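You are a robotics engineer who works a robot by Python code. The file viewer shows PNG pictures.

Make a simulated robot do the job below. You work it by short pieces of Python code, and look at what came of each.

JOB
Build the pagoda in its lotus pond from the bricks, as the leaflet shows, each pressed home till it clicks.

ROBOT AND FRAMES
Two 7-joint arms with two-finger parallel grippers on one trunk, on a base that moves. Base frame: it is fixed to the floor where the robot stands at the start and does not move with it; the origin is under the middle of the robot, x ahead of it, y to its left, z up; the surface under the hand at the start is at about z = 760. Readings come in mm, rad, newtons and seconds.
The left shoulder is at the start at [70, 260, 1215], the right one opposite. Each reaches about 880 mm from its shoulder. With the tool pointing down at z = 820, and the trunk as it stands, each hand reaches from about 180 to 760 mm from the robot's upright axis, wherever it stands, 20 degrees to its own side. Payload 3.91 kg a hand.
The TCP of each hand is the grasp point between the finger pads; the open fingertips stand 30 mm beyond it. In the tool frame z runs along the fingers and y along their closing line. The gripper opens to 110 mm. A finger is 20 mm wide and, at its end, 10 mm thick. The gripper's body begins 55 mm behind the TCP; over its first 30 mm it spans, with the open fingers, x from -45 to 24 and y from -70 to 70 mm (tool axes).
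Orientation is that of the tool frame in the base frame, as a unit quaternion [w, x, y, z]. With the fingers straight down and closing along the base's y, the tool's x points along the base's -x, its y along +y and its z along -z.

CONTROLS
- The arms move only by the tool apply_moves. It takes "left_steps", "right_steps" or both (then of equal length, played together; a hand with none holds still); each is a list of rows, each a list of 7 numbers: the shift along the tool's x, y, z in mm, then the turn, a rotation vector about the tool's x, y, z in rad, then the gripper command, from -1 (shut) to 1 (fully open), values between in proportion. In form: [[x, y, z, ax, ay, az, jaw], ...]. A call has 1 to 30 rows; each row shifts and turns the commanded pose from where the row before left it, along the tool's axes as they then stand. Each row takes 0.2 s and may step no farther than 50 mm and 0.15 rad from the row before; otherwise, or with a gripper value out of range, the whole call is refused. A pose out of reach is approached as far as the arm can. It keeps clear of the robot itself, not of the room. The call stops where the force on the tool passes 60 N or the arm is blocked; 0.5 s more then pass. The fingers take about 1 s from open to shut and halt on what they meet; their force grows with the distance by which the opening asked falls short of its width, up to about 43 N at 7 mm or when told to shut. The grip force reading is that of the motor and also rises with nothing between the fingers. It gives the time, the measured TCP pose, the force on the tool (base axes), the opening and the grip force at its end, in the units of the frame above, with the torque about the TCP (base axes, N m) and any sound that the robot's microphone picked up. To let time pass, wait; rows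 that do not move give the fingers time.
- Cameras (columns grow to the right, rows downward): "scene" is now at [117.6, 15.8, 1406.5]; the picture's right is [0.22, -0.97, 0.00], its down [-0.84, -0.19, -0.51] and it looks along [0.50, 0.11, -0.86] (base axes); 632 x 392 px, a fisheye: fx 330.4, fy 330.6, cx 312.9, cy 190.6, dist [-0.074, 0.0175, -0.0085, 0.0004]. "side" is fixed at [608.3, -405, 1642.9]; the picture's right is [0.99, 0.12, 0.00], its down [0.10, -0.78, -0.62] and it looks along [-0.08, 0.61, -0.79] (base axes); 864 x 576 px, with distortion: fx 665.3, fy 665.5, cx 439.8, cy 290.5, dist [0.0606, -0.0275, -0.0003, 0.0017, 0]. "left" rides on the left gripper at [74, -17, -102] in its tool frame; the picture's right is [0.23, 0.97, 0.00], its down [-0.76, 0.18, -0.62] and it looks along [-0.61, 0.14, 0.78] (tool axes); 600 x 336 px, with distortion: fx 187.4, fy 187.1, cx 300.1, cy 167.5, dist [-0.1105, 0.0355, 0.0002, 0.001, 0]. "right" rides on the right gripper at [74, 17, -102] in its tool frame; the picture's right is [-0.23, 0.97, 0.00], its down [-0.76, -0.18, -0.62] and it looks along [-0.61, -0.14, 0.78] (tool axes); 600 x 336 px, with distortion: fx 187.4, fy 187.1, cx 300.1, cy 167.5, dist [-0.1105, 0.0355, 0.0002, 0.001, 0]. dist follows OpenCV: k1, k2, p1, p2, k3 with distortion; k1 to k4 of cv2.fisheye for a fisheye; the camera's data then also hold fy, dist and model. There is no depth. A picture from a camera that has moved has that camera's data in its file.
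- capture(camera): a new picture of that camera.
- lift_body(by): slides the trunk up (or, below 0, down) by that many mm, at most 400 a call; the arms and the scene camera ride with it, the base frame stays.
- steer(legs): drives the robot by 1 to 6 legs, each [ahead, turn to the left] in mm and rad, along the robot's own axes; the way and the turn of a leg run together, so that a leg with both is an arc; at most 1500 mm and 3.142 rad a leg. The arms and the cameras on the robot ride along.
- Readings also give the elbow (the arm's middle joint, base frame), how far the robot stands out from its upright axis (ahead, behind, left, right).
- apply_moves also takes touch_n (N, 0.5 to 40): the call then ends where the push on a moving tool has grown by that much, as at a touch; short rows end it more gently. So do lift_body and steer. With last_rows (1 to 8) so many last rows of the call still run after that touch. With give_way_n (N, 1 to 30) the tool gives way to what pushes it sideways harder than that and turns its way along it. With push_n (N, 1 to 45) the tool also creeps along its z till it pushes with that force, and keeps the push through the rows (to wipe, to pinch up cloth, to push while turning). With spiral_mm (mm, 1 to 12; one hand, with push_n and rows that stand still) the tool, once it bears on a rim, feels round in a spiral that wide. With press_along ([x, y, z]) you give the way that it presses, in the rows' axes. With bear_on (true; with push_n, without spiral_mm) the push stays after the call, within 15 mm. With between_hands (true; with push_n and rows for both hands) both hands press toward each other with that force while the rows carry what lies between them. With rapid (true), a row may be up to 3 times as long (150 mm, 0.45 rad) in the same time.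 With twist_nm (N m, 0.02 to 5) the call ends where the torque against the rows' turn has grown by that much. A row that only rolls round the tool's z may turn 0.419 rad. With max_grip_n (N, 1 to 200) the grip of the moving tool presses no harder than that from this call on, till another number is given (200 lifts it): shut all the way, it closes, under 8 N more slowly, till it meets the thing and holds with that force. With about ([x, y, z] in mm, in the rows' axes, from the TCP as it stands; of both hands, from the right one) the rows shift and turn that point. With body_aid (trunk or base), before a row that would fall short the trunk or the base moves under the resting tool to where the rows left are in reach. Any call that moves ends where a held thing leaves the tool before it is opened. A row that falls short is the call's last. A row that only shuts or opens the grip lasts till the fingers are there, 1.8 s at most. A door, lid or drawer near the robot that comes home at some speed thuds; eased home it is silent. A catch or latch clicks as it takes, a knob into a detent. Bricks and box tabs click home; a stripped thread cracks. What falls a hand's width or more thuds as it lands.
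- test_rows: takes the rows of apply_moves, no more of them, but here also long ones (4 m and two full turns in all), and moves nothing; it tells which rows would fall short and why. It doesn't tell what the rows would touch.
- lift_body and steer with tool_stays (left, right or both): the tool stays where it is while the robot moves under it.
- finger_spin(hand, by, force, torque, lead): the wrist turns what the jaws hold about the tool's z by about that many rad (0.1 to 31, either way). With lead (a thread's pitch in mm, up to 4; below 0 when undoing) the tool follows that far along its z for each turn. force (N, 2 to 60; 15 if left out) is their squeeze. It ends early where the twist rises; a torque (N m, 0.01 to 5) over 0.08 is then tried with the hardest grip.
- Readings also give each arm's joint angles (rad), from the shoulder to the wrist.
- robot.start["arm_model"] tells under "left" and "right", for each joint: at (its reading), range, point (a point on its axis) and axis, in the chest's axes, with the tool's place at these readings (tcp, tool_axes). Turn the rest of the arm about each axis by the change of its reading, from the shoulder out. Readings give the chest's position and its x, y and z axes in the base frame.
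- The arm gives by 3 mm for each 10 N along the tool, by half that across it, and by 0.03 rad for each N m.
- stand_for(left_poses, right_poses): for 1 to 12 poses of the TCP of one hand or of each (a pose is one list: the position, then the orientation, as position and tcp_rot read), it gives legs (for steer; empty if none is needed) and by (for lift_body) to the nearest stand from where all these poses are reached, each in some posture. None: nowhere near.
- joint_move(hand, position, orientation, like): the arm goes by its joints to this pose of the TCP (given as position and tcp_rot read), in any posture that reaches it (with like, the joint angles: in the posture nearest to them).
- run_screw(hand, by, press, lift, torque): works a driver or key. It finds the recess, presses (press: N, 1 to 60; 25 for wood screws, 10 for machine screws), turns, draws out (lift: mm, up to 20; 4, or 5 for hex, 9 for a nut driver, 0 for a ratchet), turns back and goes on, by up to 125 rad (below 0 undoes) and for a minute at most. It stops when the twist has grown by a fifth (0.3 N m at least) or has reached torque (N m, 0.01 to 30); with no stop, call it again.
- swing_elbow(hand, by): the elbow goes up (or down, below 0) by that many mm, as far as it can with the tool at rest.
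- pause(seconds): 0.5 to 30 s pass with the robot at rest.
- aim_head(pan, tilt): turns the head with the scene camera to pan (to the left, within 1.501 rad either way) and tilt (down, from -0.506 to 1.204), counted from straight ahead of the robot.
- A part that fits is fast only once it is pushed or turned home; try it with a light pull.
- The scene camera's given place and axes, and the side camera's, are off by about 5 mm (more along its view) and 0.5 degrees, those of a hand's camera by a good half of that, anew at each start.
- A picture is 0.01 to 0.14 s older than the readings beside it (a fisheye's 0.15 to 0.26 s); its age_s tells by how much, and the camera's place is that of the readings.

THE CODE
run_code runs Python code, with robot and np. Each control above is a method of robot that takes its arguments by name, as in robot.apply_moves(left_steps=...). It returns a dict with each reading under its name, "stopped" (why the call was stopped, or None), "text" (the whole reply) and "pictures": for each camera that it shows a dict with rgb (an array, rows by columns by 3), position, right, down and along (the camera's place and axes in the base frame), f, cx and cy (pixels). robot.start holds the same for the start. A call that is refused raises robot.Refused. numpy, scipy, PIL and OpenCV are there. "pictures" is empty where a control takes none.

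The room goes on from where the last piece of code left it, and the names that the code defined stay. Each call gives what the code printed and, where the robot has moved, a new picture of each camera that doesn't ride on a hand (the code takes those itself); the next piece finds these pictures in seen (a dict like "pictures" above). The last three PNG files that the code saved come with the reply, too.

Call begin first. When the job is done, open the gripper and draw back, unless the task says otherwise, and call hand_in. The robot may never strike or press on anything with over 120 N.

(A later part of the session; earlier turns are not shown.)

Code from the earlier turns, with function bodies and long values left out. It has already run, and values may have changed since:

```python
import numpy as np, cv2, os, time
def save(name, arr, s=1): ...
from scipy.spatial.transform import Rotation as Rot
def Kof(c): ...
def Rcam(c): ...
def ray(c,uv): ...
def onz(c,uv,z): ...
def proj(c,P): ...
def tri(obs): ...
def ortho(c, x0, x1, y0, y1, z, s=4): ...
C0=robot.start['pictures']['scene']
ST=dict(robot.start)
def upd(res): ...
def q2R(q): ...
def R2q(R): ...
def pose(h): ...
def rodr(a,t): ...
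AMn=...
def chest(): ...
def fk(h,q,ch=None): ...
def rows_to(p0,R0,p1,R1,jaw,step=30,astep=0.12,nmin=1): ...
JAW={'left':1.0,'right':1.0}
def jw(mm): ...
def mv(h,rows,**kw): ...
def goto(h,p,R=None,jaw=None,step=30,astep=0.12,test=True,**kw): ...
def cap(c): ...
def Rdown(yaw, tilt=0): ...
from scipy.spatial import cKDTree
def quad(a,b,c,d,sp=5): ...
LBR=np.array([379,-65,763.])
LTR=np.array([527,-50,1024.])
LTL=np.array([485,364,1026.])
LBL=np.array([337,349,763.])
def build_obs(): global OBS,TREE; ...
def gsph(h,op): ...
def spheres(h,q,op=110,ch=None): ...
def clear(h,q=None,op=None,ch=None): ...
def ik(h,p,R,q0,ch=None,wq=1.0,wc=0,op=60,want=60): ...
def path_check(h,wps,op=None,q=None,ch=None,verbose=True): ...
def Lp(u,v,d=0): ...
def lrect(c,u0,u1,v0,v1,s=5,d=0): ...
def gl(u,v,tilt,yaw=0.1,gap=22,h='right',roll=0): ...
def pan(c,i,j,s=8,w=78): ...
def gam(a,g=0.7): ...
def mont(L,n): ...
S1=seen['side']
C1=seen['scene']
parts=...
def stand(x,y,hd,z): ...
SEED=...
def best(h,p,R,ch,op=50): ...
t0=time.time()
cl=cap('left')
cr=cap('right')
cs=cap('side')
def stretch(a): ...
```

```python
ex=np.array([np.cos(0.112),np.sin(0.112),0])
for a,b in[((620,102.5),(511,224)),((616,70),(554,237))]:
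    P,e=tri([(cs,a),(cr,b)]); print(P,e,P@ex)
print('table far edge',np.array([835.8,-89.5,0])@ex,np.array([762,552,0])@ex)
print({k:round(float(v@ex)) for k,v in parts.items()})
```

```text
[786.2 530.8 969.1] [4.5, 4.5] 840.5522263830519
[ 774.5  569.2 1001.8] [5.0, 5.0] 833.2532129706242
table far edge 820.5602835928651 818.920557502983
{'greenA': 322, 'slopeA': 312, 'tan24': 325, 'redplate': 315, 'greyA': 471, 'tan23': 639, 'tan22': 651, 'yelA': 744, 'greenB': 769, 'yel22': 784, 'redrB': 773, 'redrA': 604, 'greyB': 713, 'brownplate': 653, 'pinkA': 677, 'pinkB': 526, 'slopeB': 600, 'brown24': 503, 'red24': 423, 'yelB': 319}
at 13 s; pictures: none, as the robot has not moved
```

```python
ey=np.array([-ex[1],ex[0],0]); ez=np.array([0,0,1.])
def build_obs():
    global OBS,TREE
    o=[quad(LBR,LTR,LTL,LBL,4)]
    for p in[(551,42,762),(527,292,762)]:
        p=np.array(p,float); e=np.array([0.995,0.1,0])
        o.append(quad(p,p-e*175,p-e*55+[0,0,210],p-e*55+[0,0,210]))
    o.append(quad((557,535,765),(708,556,1032),(640,965,1036),(490,945,765),8))
    o.append(quad((654,-200,765),(797,-176,1042),(860,-590,1042),(715,-615,765),8))
    w=ex*834
    o.append(quad(w-ey*600+ez*750,w-ey*600+ez*1600,w+ey*900+ez*1600,w+ey*900+ez*750,10)) # wall
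    o.append(quad((430,545,880),(560,555,880),(540,760,880),(410,750,880),8)) # twigs
    o.append(quad((430,545,880),(560,555,880),(560,555,765),(430,545,765),8))
    o.append(quad((350,-200,830),(650,-200,830),(650,-500,900),(350,-500,900),10)) # pens
    OBS=np.vstack(o); TREE=cKDTree(OBS)
build_obs()
def rv(R):
    c=np.clip((np.trace(R)-1)/2,-1,1); a=np.arccos(c); v=np.array([R[2,1]-R[1,2],R[0,2]-R[2,0],R[1,0]-R[0,1]])
    if a>3.0: return Rot.from_matrix(R).as_rotvec()
    return v*(0.5 if a<1e-6 else a/(2*np.sin(a)))
def ikf(h,p,R,q,ch=None,fix=None,n=40,lim7=True):
    m=AMn[h]; lo=m['rng'][:,0]+0.02; hi=m['rng'][:,1]-0.02; q=np.array(q,float)
    if not lim7: lo[6]=-99;hi[6]=99
    for it in range(n):
        P,A,tp,tR=fk(h,q,ch); e=np.r_[p-tp,300*rv(R@tR.T)]; en=np.linalg.norm(e)
        if en<0.1: break
        J=np.vstack([np.cross(A,tp-P).T,300*A.T]); w=np.ones(7)
        if fix is not None: w[fix]=0
        for _ in range(2):
            Jw=J*w; dq=Jw.T@np.linalg.solve(Jw@Jw.T+100*np.eye(6),e)
            bad=((q<=lo+1e-6)&(dq<0))|((q>=hi-1e-6)&(dq>0))
            if not bad.any(): break
            w[bad]=0
        mx=np.abs(dq).max(); 
        if mx>0.4: dq*=0.4/mx
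        q=np.clip(q+dq,lo,hi)
    return q,float(en)
def fam(h,p,R,ch,op=50,sg=1,j3s=(1.6,1.9,2.2,2.45)):
    out=[]; s=1 if h=='left' else -1
    for j3 in j3s:
        q,e=ikf(h,np.array(p,float),R,[1.5,0.5,s*sg*j3,1.4,s*sg*0.9,0,0],ch,fix=2,lim7=False)
        q[6]=(q[6]+np.pi)%(2*np.pi)-np.pi
        if e<1: out.append((clear(h,q,op,ch),np.round(q,2).tolist()))
    return out
t0=time.time()
for st in[(0,0,-0.6,1250),(0,0,-0.6,1350),(40,0,-0.7,1330)]:
    ch=stand(*st); print(st)
    for p,R in[((594,222,798),Rdown(0.1)),((650,160,800),Rdown(0.1)),((700,100,798),Rdown(0.1)),((765,190,791),Rdown(0.1,0.15)),((749,-3,791),Rdown(0.1,0.0)),((314,111,795),Rdown(0.1)),((289,250,795),Rdown(0.1)),((650,160,1100),Rdown(0.1))]:
        f=fam('left',p,R,ch); print('  ',p,[x[0] for x in f],f[-1][1] if f else None)
print(time.time()-t0)
```

```text
(0, 0, -0.6, 1250)
   (594, 222, 798) [(41, 27), (41, 43), (41, 41)] [1.63, 0.29, 2.45, 1.8, 0.68, -0.12, -2.88]
   (650, 160, 800) [(82, 47), (82, 81), (82, 83)] [1.63, 0.18, 2.45, 1.61, 0.68, 0.03, -2.65]
   (700, 100, 798) [(69, 14), (70, 53), (69, 67), (69, 73)] [1.59, 0.13, 2.45, 1.35, 0.7, 0.18, -2.43]
   (765, 190, 791) [(12, 4), (12, 22), (12, 27), (12, 27)] [1.53, 0.33, 2.45, 1.18, 0.65, 0.14, -2.53]
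   (749, -3, 791) [(32, 26), (32, 26), (32, 32), (32, 36)] [1.47, 0.1, 2.45, 0.87, 0.78, 0.43, -2.06]
   (314, 111, 795) [(36, 55)] [1.25, -0.38, 2.45, 2.49, 1.11, -0.96, -2.89]
   (289, 250, 795) [] None
   (650, 160, 1100) [(112, 116), (112, 116), (112, 116)] [2.47, 0.18, 2.45, 1.92, 0.35, 0.56, -2.91]
(0, 0, -0.6, 1350)
   (594, 222, 798) [(41, 2), (41, 34), (41, 44), (41, 42)] [1.32, 0.24, 2.45, 1.51, 0.74, -0.2, -2.65]
   (650, 160, 800) [(82, 29), (82, 59), (82, 80), (82, 85)] [1.34, 0.18, 2.45, 1.31, 0.71, -0.03, -2.45]
   (700, 100, 798) [(69, 54), (69, 60), (69, 64), (69, 71)] [1.31, 0.17, 2.45, 1.01, 0.72, 0.16, -2.25]
   (765, 190, 791) [(12, 27), (12, 26), (12, 27), (12, 27)] [1.2, 0.37, 2.45, 0.75, 0.68, 0.14, -2.27]
   (749, -3, 791) [] None
   (314, 111, 795) [] None
   (289, 250, 795) [(47, 20)] [0.81, 0.01, 2.45, 2.13, 1.36, -1.07, 3.03]
   (650, 160, 1100) [(112, 116), (112, 116), (112, 116)] [2.21, 0.2, 2.45, 1.91, 0.46, 0.33, -2.87]
(40, 0, -0.7, 1330)
   (594, 222, 798) [(41, 7), (41, 47), (41, 46)] [1.32, 0.33, 2.45, 1.75, 0.81, -0.36, -2.81]
   (650, 160, 800) [(82, -4), (82, 42), (82, 88), (82, 91)] [1.39, 0.24, 2.45, 1.6, 0.74, -0.2, -2.6]
   (700, 100, 798) [(70, 20), (69, 52), (69, 56), (69, 61)] [1.39, 0.18, 2.45, 1.39, 0.71, -0.03, -2.41]
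   (765, 190, 791) [(12, 12), (12, 14), (12, 18), (12, 24)] [1.32, 0.39, 2.45, 1.2, 0.67, -0.08, -2.48]
   (749, -3, 791) [(32, 28), (32, 25), (32, 28), (32, 34)] [1.34, 0.12, 2.45, 1.0, 0.72, 0.21, -2.1]
   (314, 111, 795) [] None
   (289, 250, 795) [] None
   (650, 160, 1100) [(112, 116), (112, 116), (112, 116)] [2.43, 0.36, 2.45, 2.13, 0.22, 0.24, -3.02]
1.1117579936981201
at 13 s; pictures: none, as the robot has not moved
```

```python
wps=[((410,60,1080),Rdown(0.1,0.1)),((380,-200,1120),Rdown(0.3)),((320,-330,1130),Rdown(0.6))]
path_check('right',wps)
for p,R in wps:
    res=goto('right',p,R); print(ST['right_position'],ST['right_elbow'],clear('right'),ST['right_joint angles'])
res=upd(robot.lift_body(by=180)); print(res['text'])
```

```text
[ 410.   60. 1080.] clear [44, 170] err 0.0 [2.12, -0.14, -1.74, 1.83, -1.22, 0.37, -2.82]
[ 380. -200. 1120.] clear [100, 226] err 33.7 [2.09, 0.55, -1.49, 2.48, -1.45, 0.51, -2.98]
[ 320. -330. 1130.] clear [208, 313] err 164.7 [2.19, 0.56, -1.46, 2.49, -1.45, 0.76, -2.98]
[411.0, 59.2, 1079.8] [387.0, -178.4, 1409.0] (93, 220) [2.135, -0.141, -1.763, 1.824, -1.19, 0.377, -2.812]
Traceback (most recent call last):
  File "code15", line 5, in <module>
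    res=goto('right',p,R); print(ST['right_position'],ST['right_elbow'],clear('right'),ST['right_joint angles'])
  File "code4", line 32, in goto
    if 'every row is in reach' not in t['text']: raise RuntimeError(t['text'])
                                                 ^^^^^^^^^^^^^^^^^^^^^^^^^^^^^
RuntimeError: right hand would fall short: row 7, 8, 9 (row 7: joint 3, 7 at its end (1 is at the shoulder); short by 11.0 mm and 0.017 rad; the last pose is in reach with the trunk moved by -50.0 mm; with body_aid the robot looks for a place from which the rows are in reach)
at 14 s; pictures: scene, side
```

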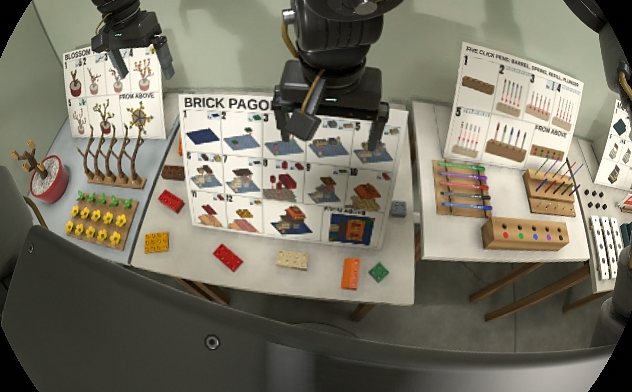

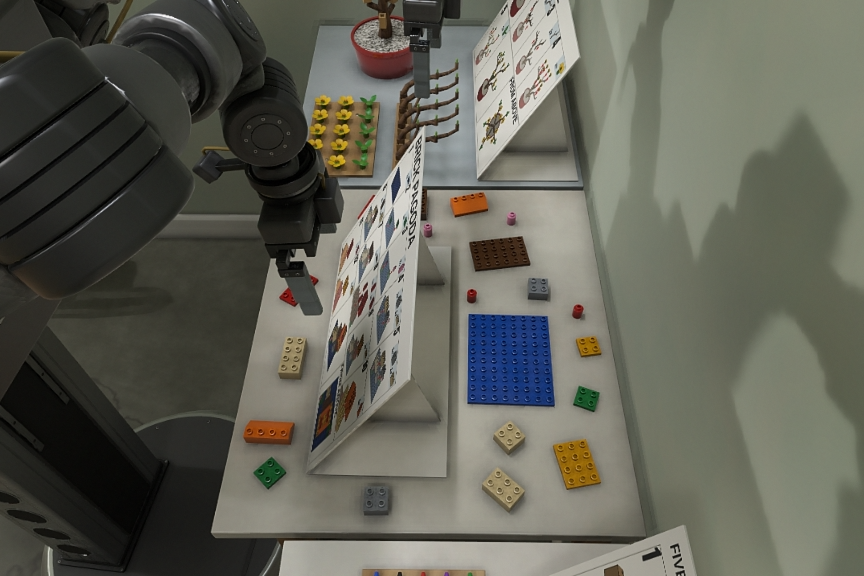

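```python
wps=[((440,-100,1110),Rdown(-0.6)),((430,-330,1110),Rdown(-1.3))]
path_check('right',wps)
for p,R in wps:
    res=goto('right',p,R); print(ST['right_position'],ST['right_elbow'],clear('right'),ST['right_joint angles'])
res=upd(robot.lift_body(by=180)); print(res['text'])
```

```text
[ 440. -100. 1110.] clear [71, 223] err 0.0 [2.14, 0.28, -1.78, 2.01, -1.29, 0.48, -2.37]
[ 430. -330. 1110.] clear [74, 245] err 0.0 [2.27, 0.85, -1.97, 2.16, -1.45, 0.45, -2.17]
[441.4, -99.7, 1110.6] [378.2, -335.4, 1424.7] (71, 240) [2.196, 0.274, -1.85, 2.014, -1.21, 0.496, -2.372]
[428.4, -331.6, 1110.3] [274.8, -512.2, 1409.2] (208, 351) [2.395, 0.799, -2.166, 2.164, -1.307, 0.473, -2.154]
t: 21.7
left_position: [488.6, 420.8, 1283.4]
left_tcp_rot: [0.0, 0.0, 1.0, 0.0]
left_ft_force: [0.6, -0.4, 0.8]
left_ft_torque: [0.03, -0.02, 0.01]
left_opening: 110.0
left_grasp_force: 0.0
left_joint angles: [-0.595, 2.442, 0.445, 1.847, -1.025, 0.564, 2.464]
left_elbow: [259.0, 496.0, 1626.1]
right_position: [429.5, -331.7, 1289.4]
right_tcp_rot: [0.0, 0.606, 0.795, -0.003]
right_ft_force: [0.0, 0.6, 0.4]
right_ft_torque: [-0.01, -0.01, -0.01]
right_opening: 110.1
right_grasp_force: 0.1
right_joint angles: [2.407, 0.798, -2.18, 2.164, -1.297, 0.478, -2.155]
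right_elbow: [272.5, -513.7, 1592.4]
trunk travel left (down, up): [-905.0, 35.0]
robot x, y, heading: [-0.0, 1.2, -0.001]
stands out: [542.0, 284.0, 577.0, 592.0]
chest position: [0.1, -0.6, 1393.4]
chest axes: [[1.0, 0.0, -0.0004], [0.0, 1.0, -0.0001], [0.0004, 0.0001, 1.0]]
head pan, tilt: [0.227, 1.037]
at 22 s; pictures: scene, side
```

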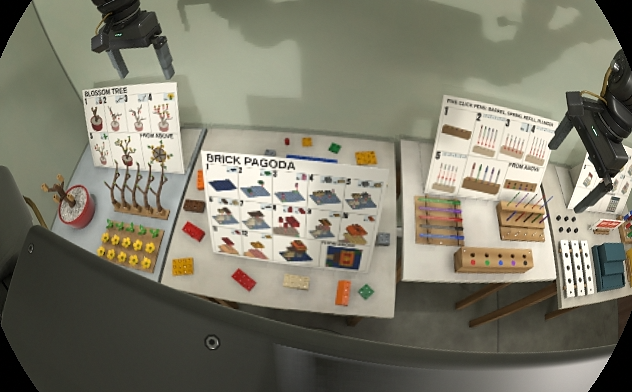

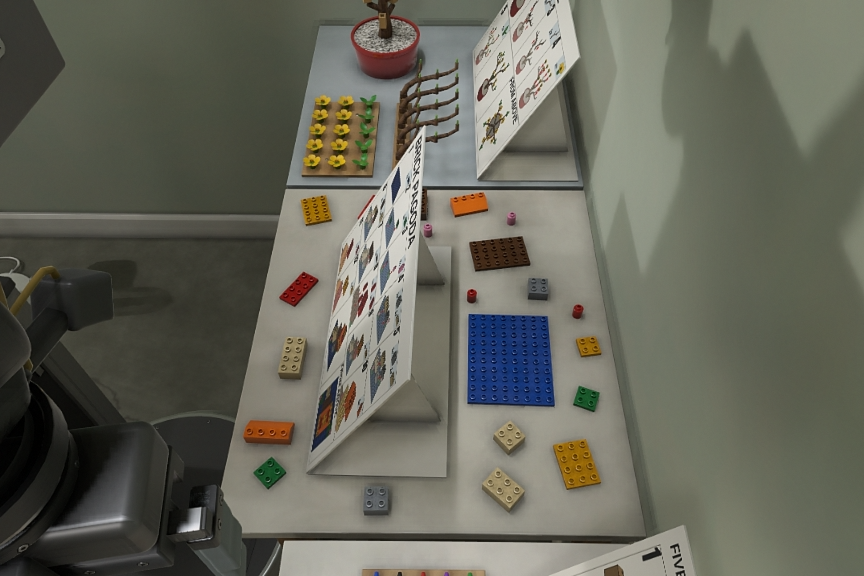

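```python
SREF=seen['side']
r1=upd(robot.aim_head(pan=-1.3,tilt=0.35)); a=cap('scene')['rgb']
r1=upd(robot.aim_head(pan=1.2,tilt=0.35)); b=cap('scene')['rgb']
r1=upd(robot.aim_head(pan=0.75,tilt=0.9))
save('a.png',np.hstack([b,a]))
q0=np.array(ST['left_joint angles'])
for p in[(430,380,1290),(420,450,1250)]:
  for yaw in(0,1.3):
    f=fam('left',p,Rdown(yaw),chest()); print(p,yaw,f[-2:])
q1=np.array(f[-1][1])
for t in np.linspace(0,1,11):
    P,A,tp,tR=fk('left',q0+(q1-q0)*t); print(tp,P[3],tR[:,2])
```

```text
(430, 380, 1290) 0 [((236, 310), [2.43, -0.28, 2.2, 2.12, 0.85, 0.53, 2.94]), ((236, 310), [2.57, -0.15, 2.45, 2.13, 0.55, 0.55, 2.9])]
(430, 380, 1290) 1.3 [((232, 310), [2.43, -0.28, 2.2, 2.12, 0.85, 0.53, -2.05]), ((232, 310), [2.57, -0.15, 2.45, 2.13, 0.55, 0.55, -2.09])]
(420, 450, 1250) 0 [((207, 312), [2.37, -0.08, 2.2, 2.08, 0.73, 0.46, 2.77]), ((207, 312), [2.52, 0.06, 2.45, 2.09, 0.39, 0.48, 2.71])]
(420, 450, 1250) 1.3 [((208, 312), [2.37, -0.08, 2.2, 2.08, 0.73, 0.46, -2.22]), ((208, 312), [2.52, 0.06, 2.45, 2.09, 0.39, 0.48, -2.27])]
[ 487.2  421.2 1284.3] [ 259.7  492.8 1624.7] [-0. -0. -1.]
[ 516.3  373.2 1452.7] [ 160.   553.4 1615.9] [ 0.5 -0.4 -0.8]
[ 447.   356.5 1650.1] [  85.3  599.7 1560.9] [ 0.7 -0.6 -0.3]
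[ 271.5  381.3 1796. ] [  55.7  628.9 1479.2] [ 0.6 -0.7  0.3]
[  42.7  443.5 1819.3] [  78.3  638.9 1398.2] [ 0.2 -0.7  0.7]
[-147.9  525.3 1701.3] [ 145.4  628.2 1345.3] [-0.4 -0.6  0.7]
[-217.6  600.3 1490.6] [ 235.5  596.7 1340.3] [-0.9 -0.4  0.4]
[-137.7  641.9 1279.7] [ 319.3  545.2 1388.7] [-1.  -0.2 -0.1]
[  51.6  631.5 1155.4] [ 368.9  476.3 1479.8] [-0.8 -0.  -0.6]
[ 265.6  563.9 1154.8] [ 366.   393.4 1589.1] [-0.4  0.  -0.9]
[ 421.9  449.3 1251.6] [ 308.2  301.6 1685.8] [ 0.  0. -1.]
at 28 s; pictures: scene, side, a.png
```

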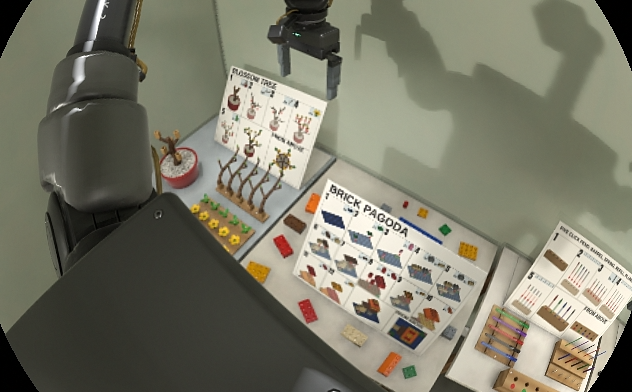

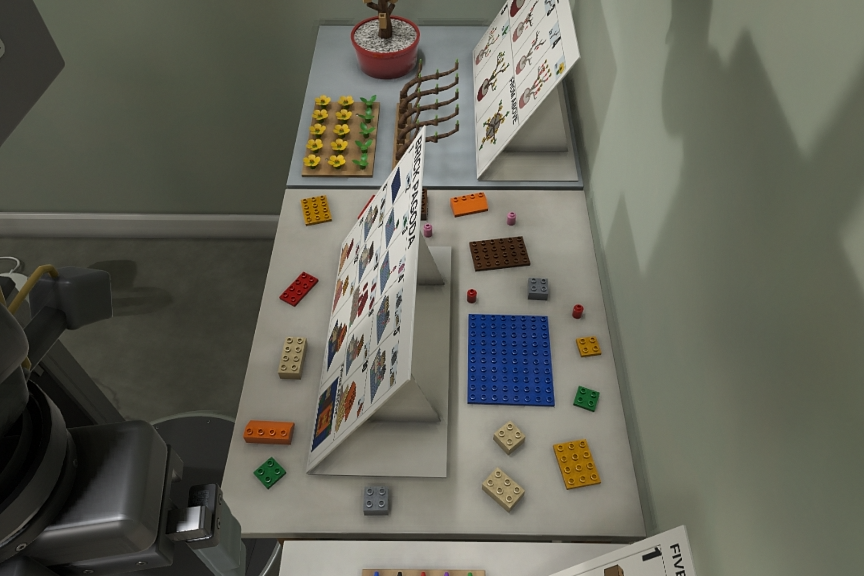

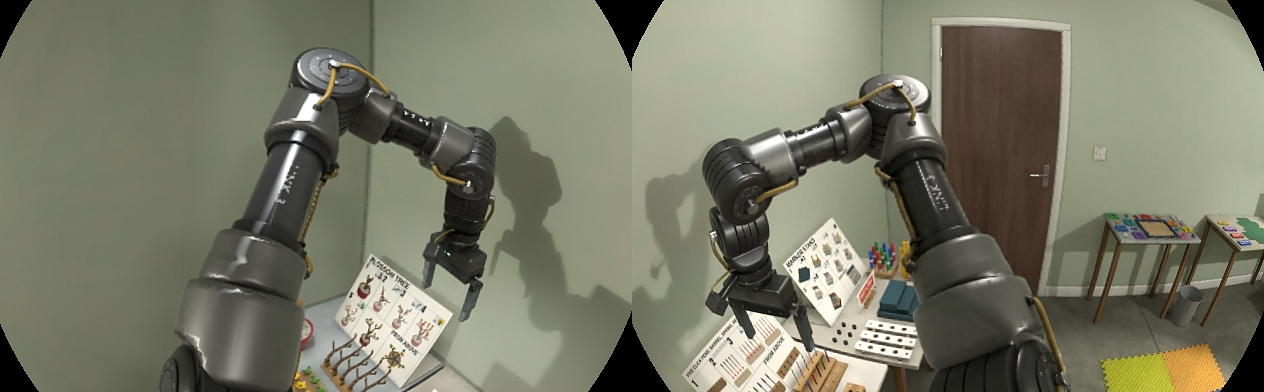

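```python
res=goto('left',(430,420,1284),Rdown(0)); print(ST['left_joint angles'])
for p,yaw in[((450,250,1250),1.2),((430,330,1284),1.2),((400,450,1200),1.2)]:
    f=fam('left',p,Rdown(yaw),chest()); print(f)
    try:
        res=upd(robot.joint_move(hand='left',position=list(map(float,p)),orientation=R2q(Rdown(yaw)),like=f[-2][1])); print(res['text']); break
    except robot.Refused as e: print('refused',e)
```

```text
[-0.489, 2.304, 0.489, 2.07, -1.131, 0.487, 2.538]
[]
Traceback (most recent call last):
  File "code18", line 6, in <module>
    res=upd(robot.joint_move(hand='left',position=list(map(float,p)),orientation=R2q(Rdown(yaw)),like=f[-2][1])); print(res['text']); break
                                                                                                      ~^^^^
IndexError: list index out of range
at 29 s; pictures: scene, side
```

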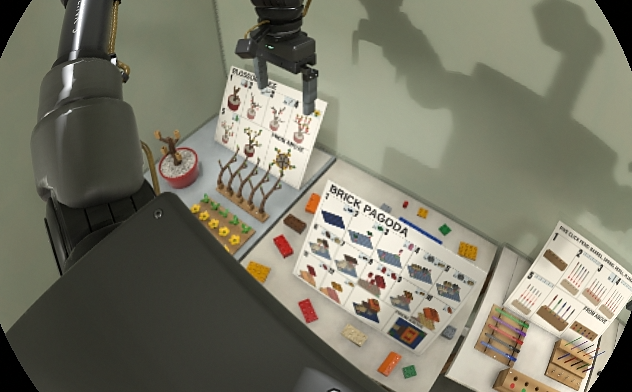

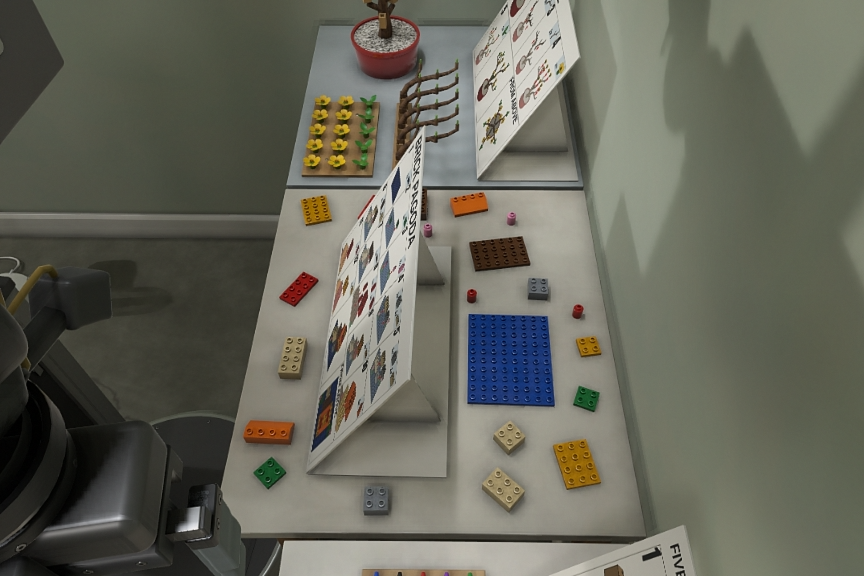

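```python
def fam2(p,R,ch,kind,op=50):
    out=[]
    L={'in':[[1.5,0.3,j,1.4,0.9,0,0] for j in(1.9,2.2,2.45)],'out':[[1.5,0.9,-j,1.4,-0.9,0,0] for j in(1.6,1.9,2.2,2.45)],'top':[[-0.9,2.1,j,1.4,-0.9,0,0] for j in(0.9,0.6,0.3,0.0)]}[kind]
    for s in L:
        q,e=ikf('left',np.array(p,float),R,s,ch,fix=2,lim7=False); q[6]=(q[6]+np.pi)%(2*np.pi)-np.pi
        if e<1: out.append((clear('left',q,op,ch)[1],np.round(q,2).tolist()))
    return out
for st in[(0,0,-0.6,1280),(0,0,-0.9,1280)]:
    ch=stand(*st); print(st)
    for p,R in[((594,222,798),Rdown(0.1)),((650,160,800),Rdown(0.1)),((700,100,798),Rdown(0.1)),((765,190,791),Rdown(0.1,0.15)),((749,-3,791),Rdown(0.1,0.0)),((314,111,795),Rdown(0.1)),((289,250,795),Rdown(0.1)),((550,480,795),Rdown(0.1)),((650,160,1100),Rdown(0.1))]:
        print(' ',p)
        for kind in('in','out','top'):
            f=fam2(p,R,ch,kind); print('     ',kind,[x[0] for x in f],f[-1][1] if f else None)
```

```text
(0, 0, -0.6, 1280)
  (594, 222, 798)
      in [30, 43, 41] [1.53, 0.27, 2.45, 1.73, 0.71, -0.15, -2.81]
      out [43, 42, 42, 41] [1.53, 1.14, -2.45, 1.73, -0.67, -0.14, 2.8]
      top [] None
  (650, 160, 800)
      in [52, 81, 84] [1.54, 0.18, 2.45, 1.53, 0.7, 0.0, -2.6]
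      out [82, 89, 86, 83] [1.54, 0.94, -2.45, 1.53, -0.67, 0.01, 2.88]
      top [] None
  (700, 100, 798)
      in [59, 65, 73] [1.51, 0.14, 2.45, 1.27, 0.71, 0.17, -2.38]
      out [56, 64, 71, 73] [1.51, 0.74, -2.45, 1.28, -0.66, 0.19, 2.92]
      top [] None
  (765, 190, 791)
      in [22, 27, 27] [1.44, 0.34, 2.45, 1.08, 0.66, 0.13, -2.46]
      out [23, 27, 27, 27] [1.44, 0.85, -2.45, 1.1, -0.56, 0.17, 2.73]
      top [] None
  (749, -3, 791)
      in [25, 30, 36] [1.38, 0.13, 2.45, 0.73, 0.79, 0.44, -2.0]
      out [29, 36, 36, 36] [1.39, 0.42, -2.45, 0.78, -0.7, 0.48, 2.93]
      top [] None
  (314, 111, 795)
      in [] None
      out [-22, 7, 20] [1.2, 0.55, -2.45, 2.38, -0.9, -0.96, -2.38]
      top [96] [-0.54, -0.26, 0.3, 2.38, -0.29, -1.79, 0.59]
  (289, 250, 795)
      in [] None
      out [65, 60, 54, 49] [0.85, 1.24, -2.45, 2.39, 0.0, -1.03, 2.52]
      top [] None
  (550, 480, 795)
      in [53, 69] [1.42, 0.9, 2.45, 1.44, 0.81, -0.0, 3.03]
      out [66, 66, 66, 67] [1.43, 1.62, -2.45, 1.47, -0.55, 0.09, 2.17]
      top [72] [-1.07, 1.39, 0.3, 1.44, -0.79, 0.01, 2.02]
  (650, 160, 1100)
      in [116, 116, 116] [2.4, 0.19, 2.45, 1.92, 0.38, 0.49, -2.9]
      out [116] [2.37, 1.07, -2.45, 1.85, -1.33, 0.3, 2.93]
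      top [116, 116, 116] [-0.54, 2.43, 0.0, 1.91, -0.67, 0.45, 3.09]
(0, 0, -0.9, 1280)
  (594, 222, 798)
      in [47, 44] [1.48, 0.71, 2.45, 1.81, 0.78, -0.25, -3.03]
      out [42, 42, 42, 42] [1.47, 1.63, -2.45, 1.83, -0.61, -0.2, 2.66]
      top [] None
  (650, 160, 800)
      in [10, 90, 89] [1.53, 0.59, 2.45, 1.68, 0.72, -0.12, -2.8]
      out [90, 90, 89, 89] [1.53, 1.44, -2.45, 1.69, -0.65, -0.1, 2.78]
      top [] None
  (700, 100, 798)
      in [35, 56, 64] [1.52, 0.5, 2.45, 1.49, 0.71, 0.02, -2.59]
      out [58, 61, 64, 66] [1.52, 1.24, -2.45, 1.5, -0.65, 0.04, 2.86]
      top [] None
  (765, 190, 791)
      in [9, 18, 27] [1.42, 0.69, 2.45, 1.27, 0.71, -0.03, -2.63]
      out [27, 27, 27, 27] [1.43, 1.33, -2.45, 1.3, -0.5, 0.06, 2.68]
      top [] None
  (749, -3, 791)
      in [23, 28, 35] [1.46, 0.38, 2.45, 1.17, 0.75, 0.19, -2.26]
      out [25, 32, 36, 36] [1.47, 0.94, -2.45, 1.2, -0.63, 0.24, 2.99]
      top [] None
  (314, 111, 795)
      in [] None
      out [-25, -17, -11, -10] [0.92, 0.96, -2.45, 2.44, -0.36, -1.21, -2.91]
      top [] None
  (289, 250, 795)
      in [] None
      out [53, 44, 32, 19] [0.19, 1.19, -2.45, 2.35, 1.15, -0.88, 1.89]
      top [] None
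  (550, 480, 795)
      in [9] [0.51, 0.97, 2.45, 1.16, 1.43, -0.51, -2.92]
      out [62, 61, 61, 61] [0.49, 1.61, -2.45, 1.4, 0.39, 0.19, 2.61]
      top [] None
  (650, 160, 1100)
      in [116, 116] [2.74, 0.53, 2.2, 2.08, 0.04, 0.41, 3.12]
      out [] None
      top [] None
at 29 s; pictures: none, as the robot has not moved
```

```python
for p,yaw in[((430,330,1250),-1.0),((420,420,1220),-1.0),((380,420,1180),-1.5)]:
    f=fam2(p,Rdown(yaw),chest(),'out'); print(f)
    if not f: continue
    try:
        res=upd(robot.joint_move(hand='left',position=list(map(float,p)),orientation=R2q(Rdown(yaw)),like=f[max(0,len(f)-2)][1])); print(res['text']); break
    except robot.Refused as e: print('refused',e)
```

```text
[(316, [2.31, 0.81, -2.2, 2.19, -1.25, 0.37, 1.85]), (316, [2.45, 0.72, -2.45, 2.2, -1.04, 0.38, 1.86])]
t: 35.7
left_position: [430.1, 330.2, 1251.0]
left_tcp_rot: [0.001, 0.482, 0.876, -0.001]
left_ft_force: [0.2, 0.1, 0.2]
left_ft_torque: [0.0, -0.01, 0.0]
left_opening: 110.0
left_grasp_force: 0.0
left_joint angles: [2.278, 0.827, -2.14, 2.19, -1.285, 0.363, 1.847]
left_elbow: [292.3, 524.5, 1561.0]
right_position: [428.4, -331.9, 1289.7]
right_tcp_rot: [0.002, 0.606, 0.796, -0.004]
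right_ft_force: [0.0, 0.3, 0.2]
right_ft_torque: [-0.02, 0.01, 0.03]
right_opening: 110.1
right_grasp_force: 0.0
right_joint angles: [2.405, 0.798, -2.183, 2.166, -1.293, 0.473, -2.152]
right_elbow: [270.9, -512.8, 1595.2]
trunk travel left (down, up): [-905.0, 35.0]
robot x, y, heading: [-0.0, 1.2, -0.001]
stands out: [499.0, 284.0, 599.0, 592.0]
chest position: [-0.3, 0.5, 1396.3]
chest axes: [[1.0, 0.0, -0.0002], [0.0, 1.0, 0.0], [0.0002, 0.0, 1.0]]
head pan, tilt: [0.75, 0.902]
at 36 s; pictures: scene, side
```

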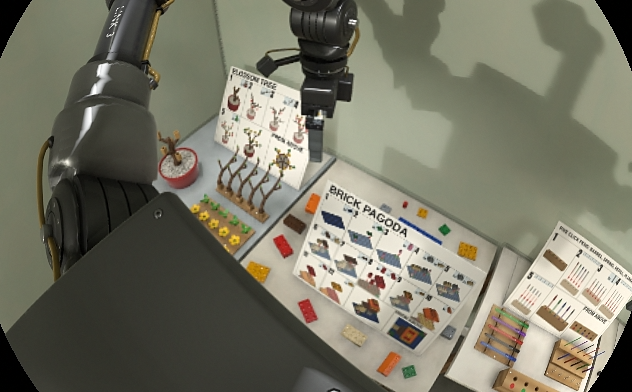

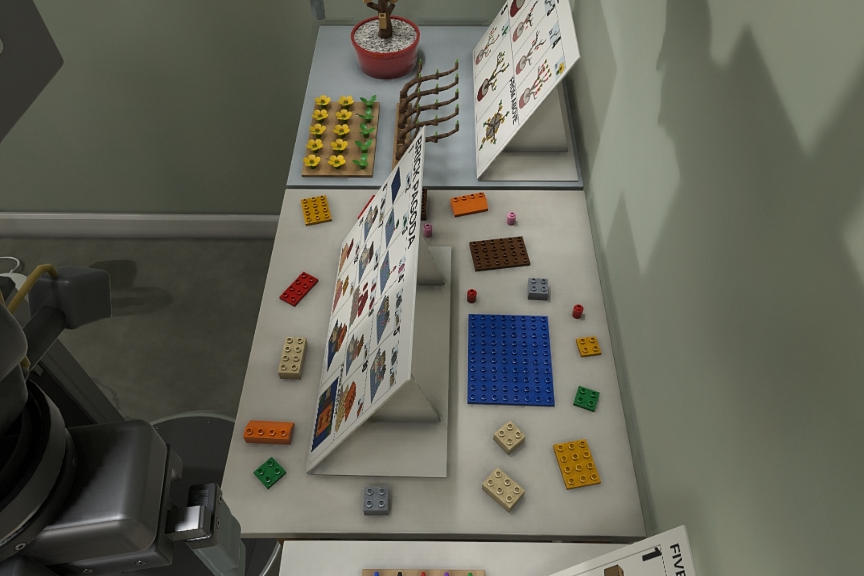

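```python
H='left'
def pcheck(wps,op=None,q=None,ch=None,h='left'):
    q=np.array(ST[h+'_joint angles']) if q is None else q; _,_,p0,R0=fk(h,q,ch); out=[]
    for p1,R1 in wps:
        p1=np.array(p1,float); r_=Rot.from_matrix(R0.T@R1).as_rotvec(); n=int(max(1,np.linalg.norm(p1-p0)/15,np.linalg.norm(r_)/0.1))
        mn=[999,999];me=0
        for i in range(1,n+1):
            q,e=ikf(h,p0+(p1-p0)*i/n,R0@Rot.from_rotvec(r_*i/n).as_matrix(),q,ch); c=clear(h,q,op,ch); mn=[min(mn[0],c[0]),min(mn[1],c[1])]; me=max(me,e)
        out.append((mn,round(me,1),np.round(q,2).tolist())); p0,R0=p1,R1
    return out
def sgo(p,R=None,jaw=None,cmin=(12,15),step=25,chunk=80,v=False):
    p=np.array(p,float); p0,R0=pose(H); R=R0 if R is None else R
    op=max(ST['left_opening'],(JAW[H] if jaw is None else jaw)*55+55)
    pc=pcheck([(p,R)],op)[0]
    if pc[0][0]<cmin[0] or pc[0][1]<cmin[1]: raise RuntimeError('predicted clearance %s'%(pc,))
    j=JAW[H] if jaw is None else jaw
    rows=rows_to(p0,R0,p,R,j,max(step,30),0.14)
    t=robot.test_rows(left_steps=rows[:30])
    if 'every row is in reach' not in t['text']: raise RuntimeError(t['text']+str(pc))
    r_=Rot.from_matrix(R0.T@R).as_rotvec()
    n=int(max(1,np.ceil(np.linalg.norm(p-p0)/chunk),np.ceil(np.linalg.norm(r_)/0.8))) if min(pc[0])<120 else 1
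    for i in range(1,n+1):
        pi,Ri=p0+(p-p0)*i/n,R0@Rot.from_rotvec(r_*i/n).as_matrix()
        if i>1:
            pc=pcheck([(pi,Ri)],op)[0]
            if pc[0][0]<cmin[0]-3 or pc[0][1]<cmin[1]-3: raise RuntimeError('clearance on the way %s'%(pc,))
        res=goto(H,pi,Ri,j,step=step,test=False)
        if res['stopped']: raise RuntimeError('stopped '+str(res['stopped']))
    if v: info()
    return res
def yawof(R): return float(np.arctan2(-R[0,1],R[1,1]))
def info(): print('pos',ST['left_position'],'yaw %.3f'%yawof(pose(H)[1]),'clear',clear(H),'q',np.round(ST['left_joint angles'],2).tolist(),'F',ST['left_ft_force'],'op',ST['left_opening'],'chestz',ST['chest position'][2])
res=upd(robot.steer(legs=[[0,-0.55]])); print(res['stopped'],ST['robot x, y, heading'],ST['chest position'],ST['right_position']); info()
for x in pcheck([((650,170,1150),Rdown(-1.0)),((650,170,1000),Rdown(-1.47)),((650,170,900),Rdown(-1.47))]): print(x)
```

```text
None [0.6, 1.8, -0.547] [-0.3, -1.1, 1396.0] [195.0, -506.7, 1291.0]
pos [537.8, 58.7, 1250.1] yaw -1.551 clear (196, 209) q [2.28, 0.83, -2.14, 2.19, -1.29, 0.36, 1.85] F [-0.3, -0.1, 1.4] op 110.0 chestz 1396.0
([96, 115], 0.0, [2.1, 1.05, -2.32, 1.8, -1.24, 0.19, 1.8])
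([65, 108], 0.0, [1.75, 0.97, -2.4, 1.66, -0.88, 0.04, 1.31])
([65, 104], 0.0, [1.47, 0.87, -2.4, 1.45, -0.67, 0.03, 1.27])
at 38 s; pictures: scene, side
```

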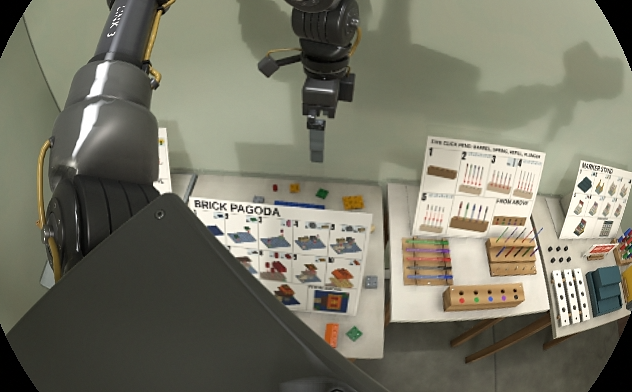

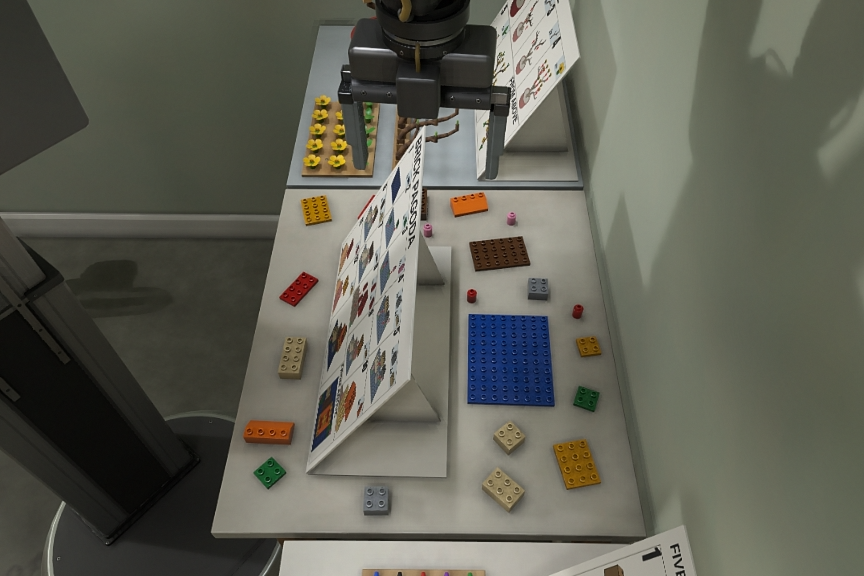

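```python
sgo((655,170,1170),Rdown(-1.47),v=True)
upd(robot.lift_body(by=-90)); info()
sgo((655,170,950),Rdown(-1.47),v=True)
def shot():
    c=cap('left'); return c
c1=shot()
sgo((655,170,860),Rdown(-1.47),v=True)
c2=shot()
save('a.png',c1['rgb'],2.5); save('b.png',c2['rgb'],2.5)
print({k:v for k,v in c2.items() if k!='rgb'})
```

```text
pos [655.7, 168.3, 1169.1] yaw -1.468 clear (83, 110) q [2.15, 1.04, -2.31, 1.78, -1.28, 0.22, 1.32] F [0.2, -0.7, -0.3] op 110.0 chestz 1394.6
pos [655.4, 170.2, 1079.0] yaw -1.469 clear (83, 112) q [2.15, 1.03, -2.34, 1.79, -1.26, 0.22, 1.33] F [0.2, 0.1, -0.6] op 110.0 chestz 1305.7
pos [656.3, 170.2, 950.8] yaw -1.469 clear (74, 103) q [1.74, 1.04, -2.19, 1.68, -1.09, 0.03, 1.26] F [-0.1, -0.5, 0.6] op 110.0 chestz 1306.2
pos [656.3, 171.6, 859.4] yaw -1.479 clear (84, 98) q [1.48, 0.98, -2.14, 1.52, -0.93, -0.02, 1.19] F [0.2, 0.8, 0.2] op 110.0 chestz 1305.4
{'position': array([633. , 243.9, 962.6]), 'right': array([0.9, 0.3, 0. ]), 'down': array([ 0.2, -0.7,  0.6]), 'along': array([ 0.2, -0.6, -0.8]), 'f': 187.4, 'cx': 300.1, 'cy': 167.5, 'fy': 187.1, 'dist': array([-0.1,  0. ,  0. ,  0. ,  0. ]), 'model': 'radial', 'age_s': 0.013}
at 47 s; pictures: scene, side, a.png, b.png
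```

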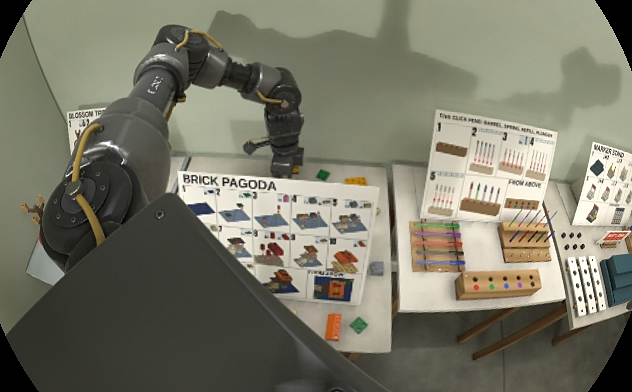

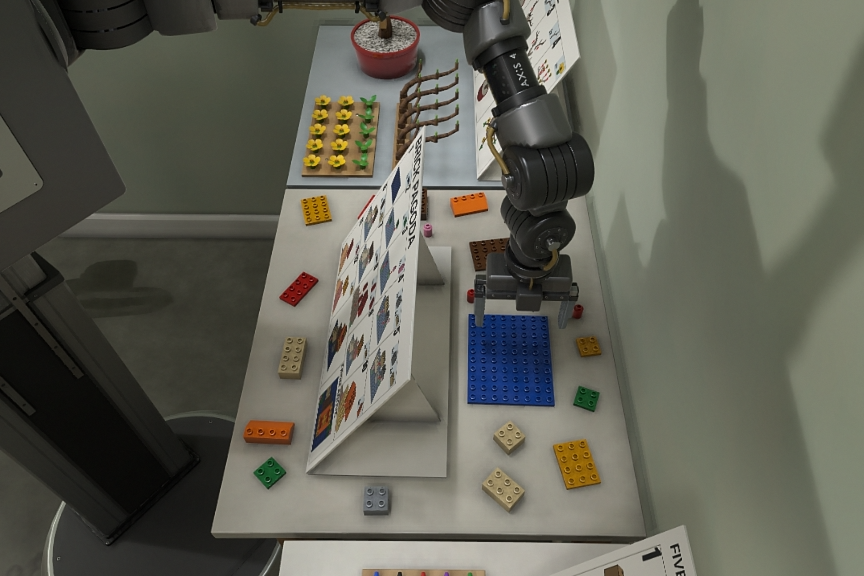

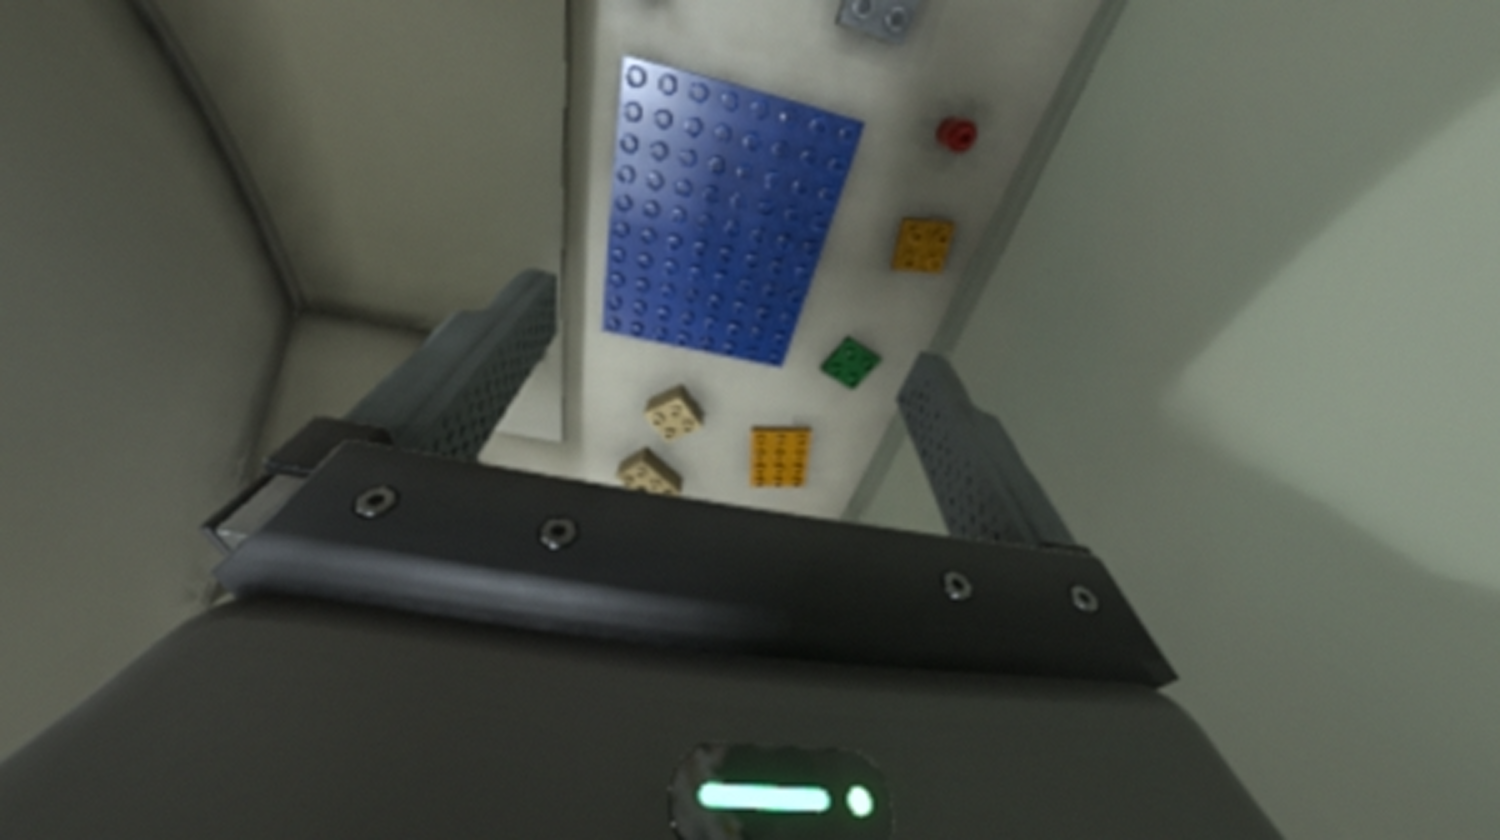

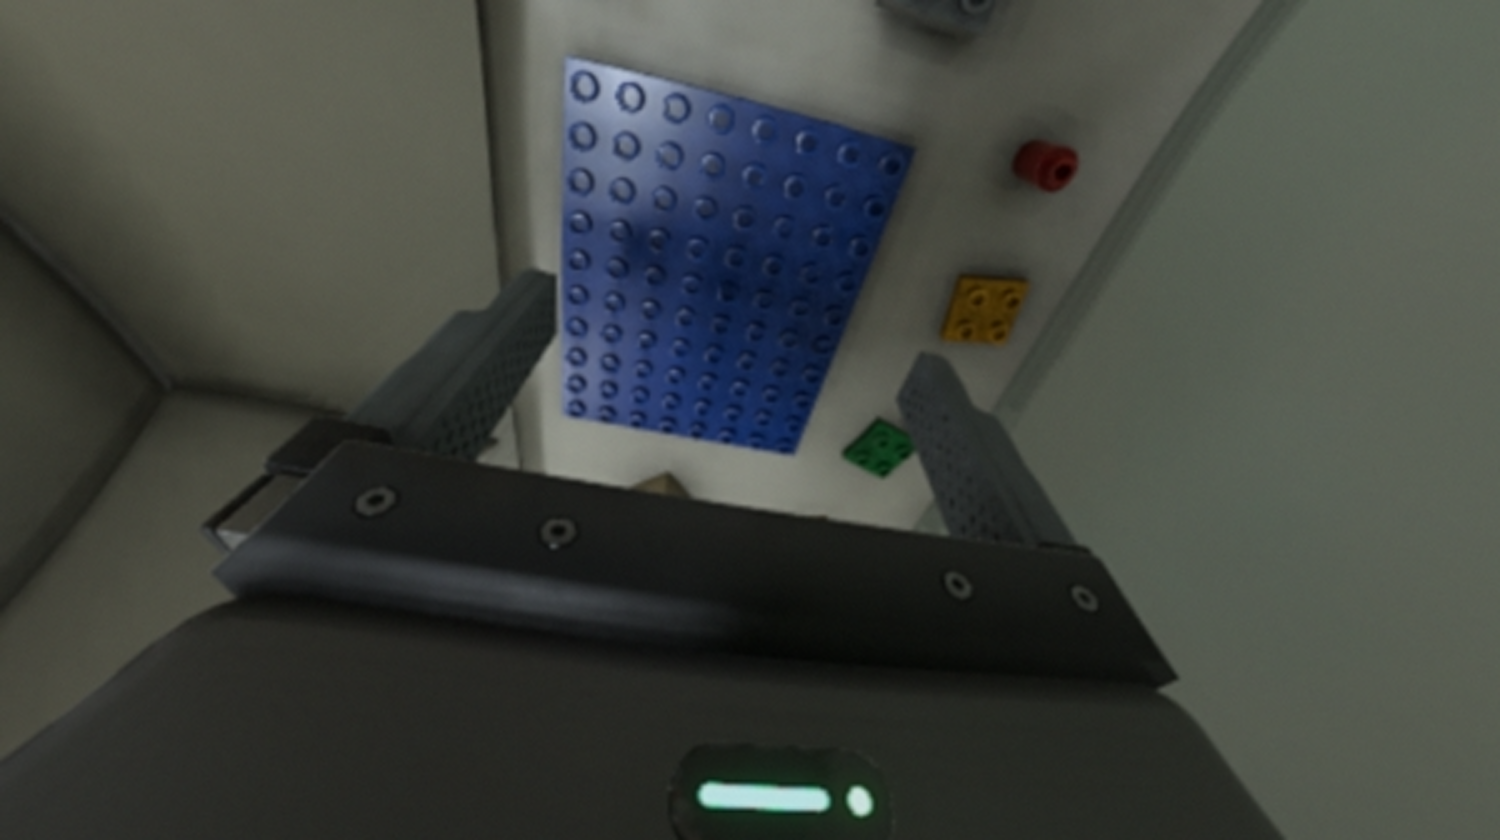

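```python
np.set_printoptions(precision=2,suppress=True,linewidth=160)
def shot():
    c=cap('left'); c['tp'],c['tR']=pose('left'); c['op']=ST['left_opening']; return c
CAL=[shot()]
plan=[((650,160,815),-1.47),((660,190,830),-0.7),((660,160,820),0.05),((665,150,880),0.05),((655,120,900),-0.8),((650,150,850),-2.2),((645,160,815),-3.04),((640,170,900),-3.04),((650,170,860),-3.8),((650,160,815),-4.61),((655,190,900),-4.61)]
for p,y in plan:
    try: sgo(p,Rdown(y))
    except RuntimeError as e: print(p,y,e); continue
    info(); CAL.append(shot())
save('a.png',mont([c['rgb'] for c in CAL],3))
```

```text
pos [649.4, 159.1, 815.1] yaw -1.469 clear (91, 86) q [1.37, 0.92, -2.13, 1.44, -0.85, -0.04, 1.2] F [-0.5, -0.2, 0.0] op 110.0 chestz 1305.1
pos [660.8, 190.4, 830.1] yaw -0.698 clear (86, 91) q [1.33, 1.0, -2.01, 1.42, -0.91, -0.04, 1.86] F [0.5, -0.1, -0.6] op 110.0 chestz 1308.2
pos [659.2, 158.5, 821.5] yaw 0.054 clear (80, 91) q [1.25, 0.95, -1.87, 1.39, -0.99, -0.09, 2.61] F [-0.2, 0.2, 0.9] op 110.0 chestz 1305.5
pos [665.0, 151.5, 879.4] yaw 0.050 clear (56, 86) q [1.35, 0.99, -1.82, 1.48, -1.13, -0.08, 2.66] F [0.8, 0.6, 0.5] op 110.0 chestz 1305.5
pos [654.7, 120.8, 901.8] yaw -0.799 clear (51, 102) q [1.46, 0.94, -1.93, 1.56, -1.12, -0.06, 1.94] F [-1.0, 0.2, -0.3] op 110.0 chestz 1308.7
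pos [650.3, 148.9, 850.2] yaw -2.195 clear (97, 89) q [1.46, 0.93, -2.13, 1.52, -0.92, -0.04, 0.52] F [-0.2, -0.3, -0.4] op 110.0 chestz 1303.8
pos [645.8, 160.4, 815.1] yaw -3.038 clear (66, 83) q [1.37, 0.92, -2.13, 1.46, -0.84, -0.05, -0.36] F [-0.4, -0.8, 0.0] op 110.0 chestz 1307.8
pos [642.0, 170.3, 900.5] yaw -3.048 clear (68, 97) q [1.55, 1.04, -2.09, 1.66, -1.03, -0.06, -0.33] F [-0.3, 0.3, -0.3] op 110.0 chestz 1307.7
pos [648.1, 170.1, 858.3] yaw 2.486 clear (69, 93) q [1.48, 0.98, -2.16, 1.54, -0.92, -0.03, -1.12] F [-0.5, -0.2, -0.6] op 110.0 chestz 1308.0
pos [649.5, 160.1, 815.7] yaw 1.674 clear (91, 86) q [1.38, 0.91, -2.16, 1.44, -0.82, -0.03, -1.93] F [0.1, 1.0, 0.7] op 110.0 chestz 1308.2
pos [654.2, 191.1, 899.9] yaw 1.670 clear (79, 98) q [1.58, 1.06, -2.14, 1.6, -1.0, -0.01, -1.96] F [0.3, -0.2, 0.4] op 110.0 chestz 1308.2
at 68 s; pictures: scene, side, a.png
```

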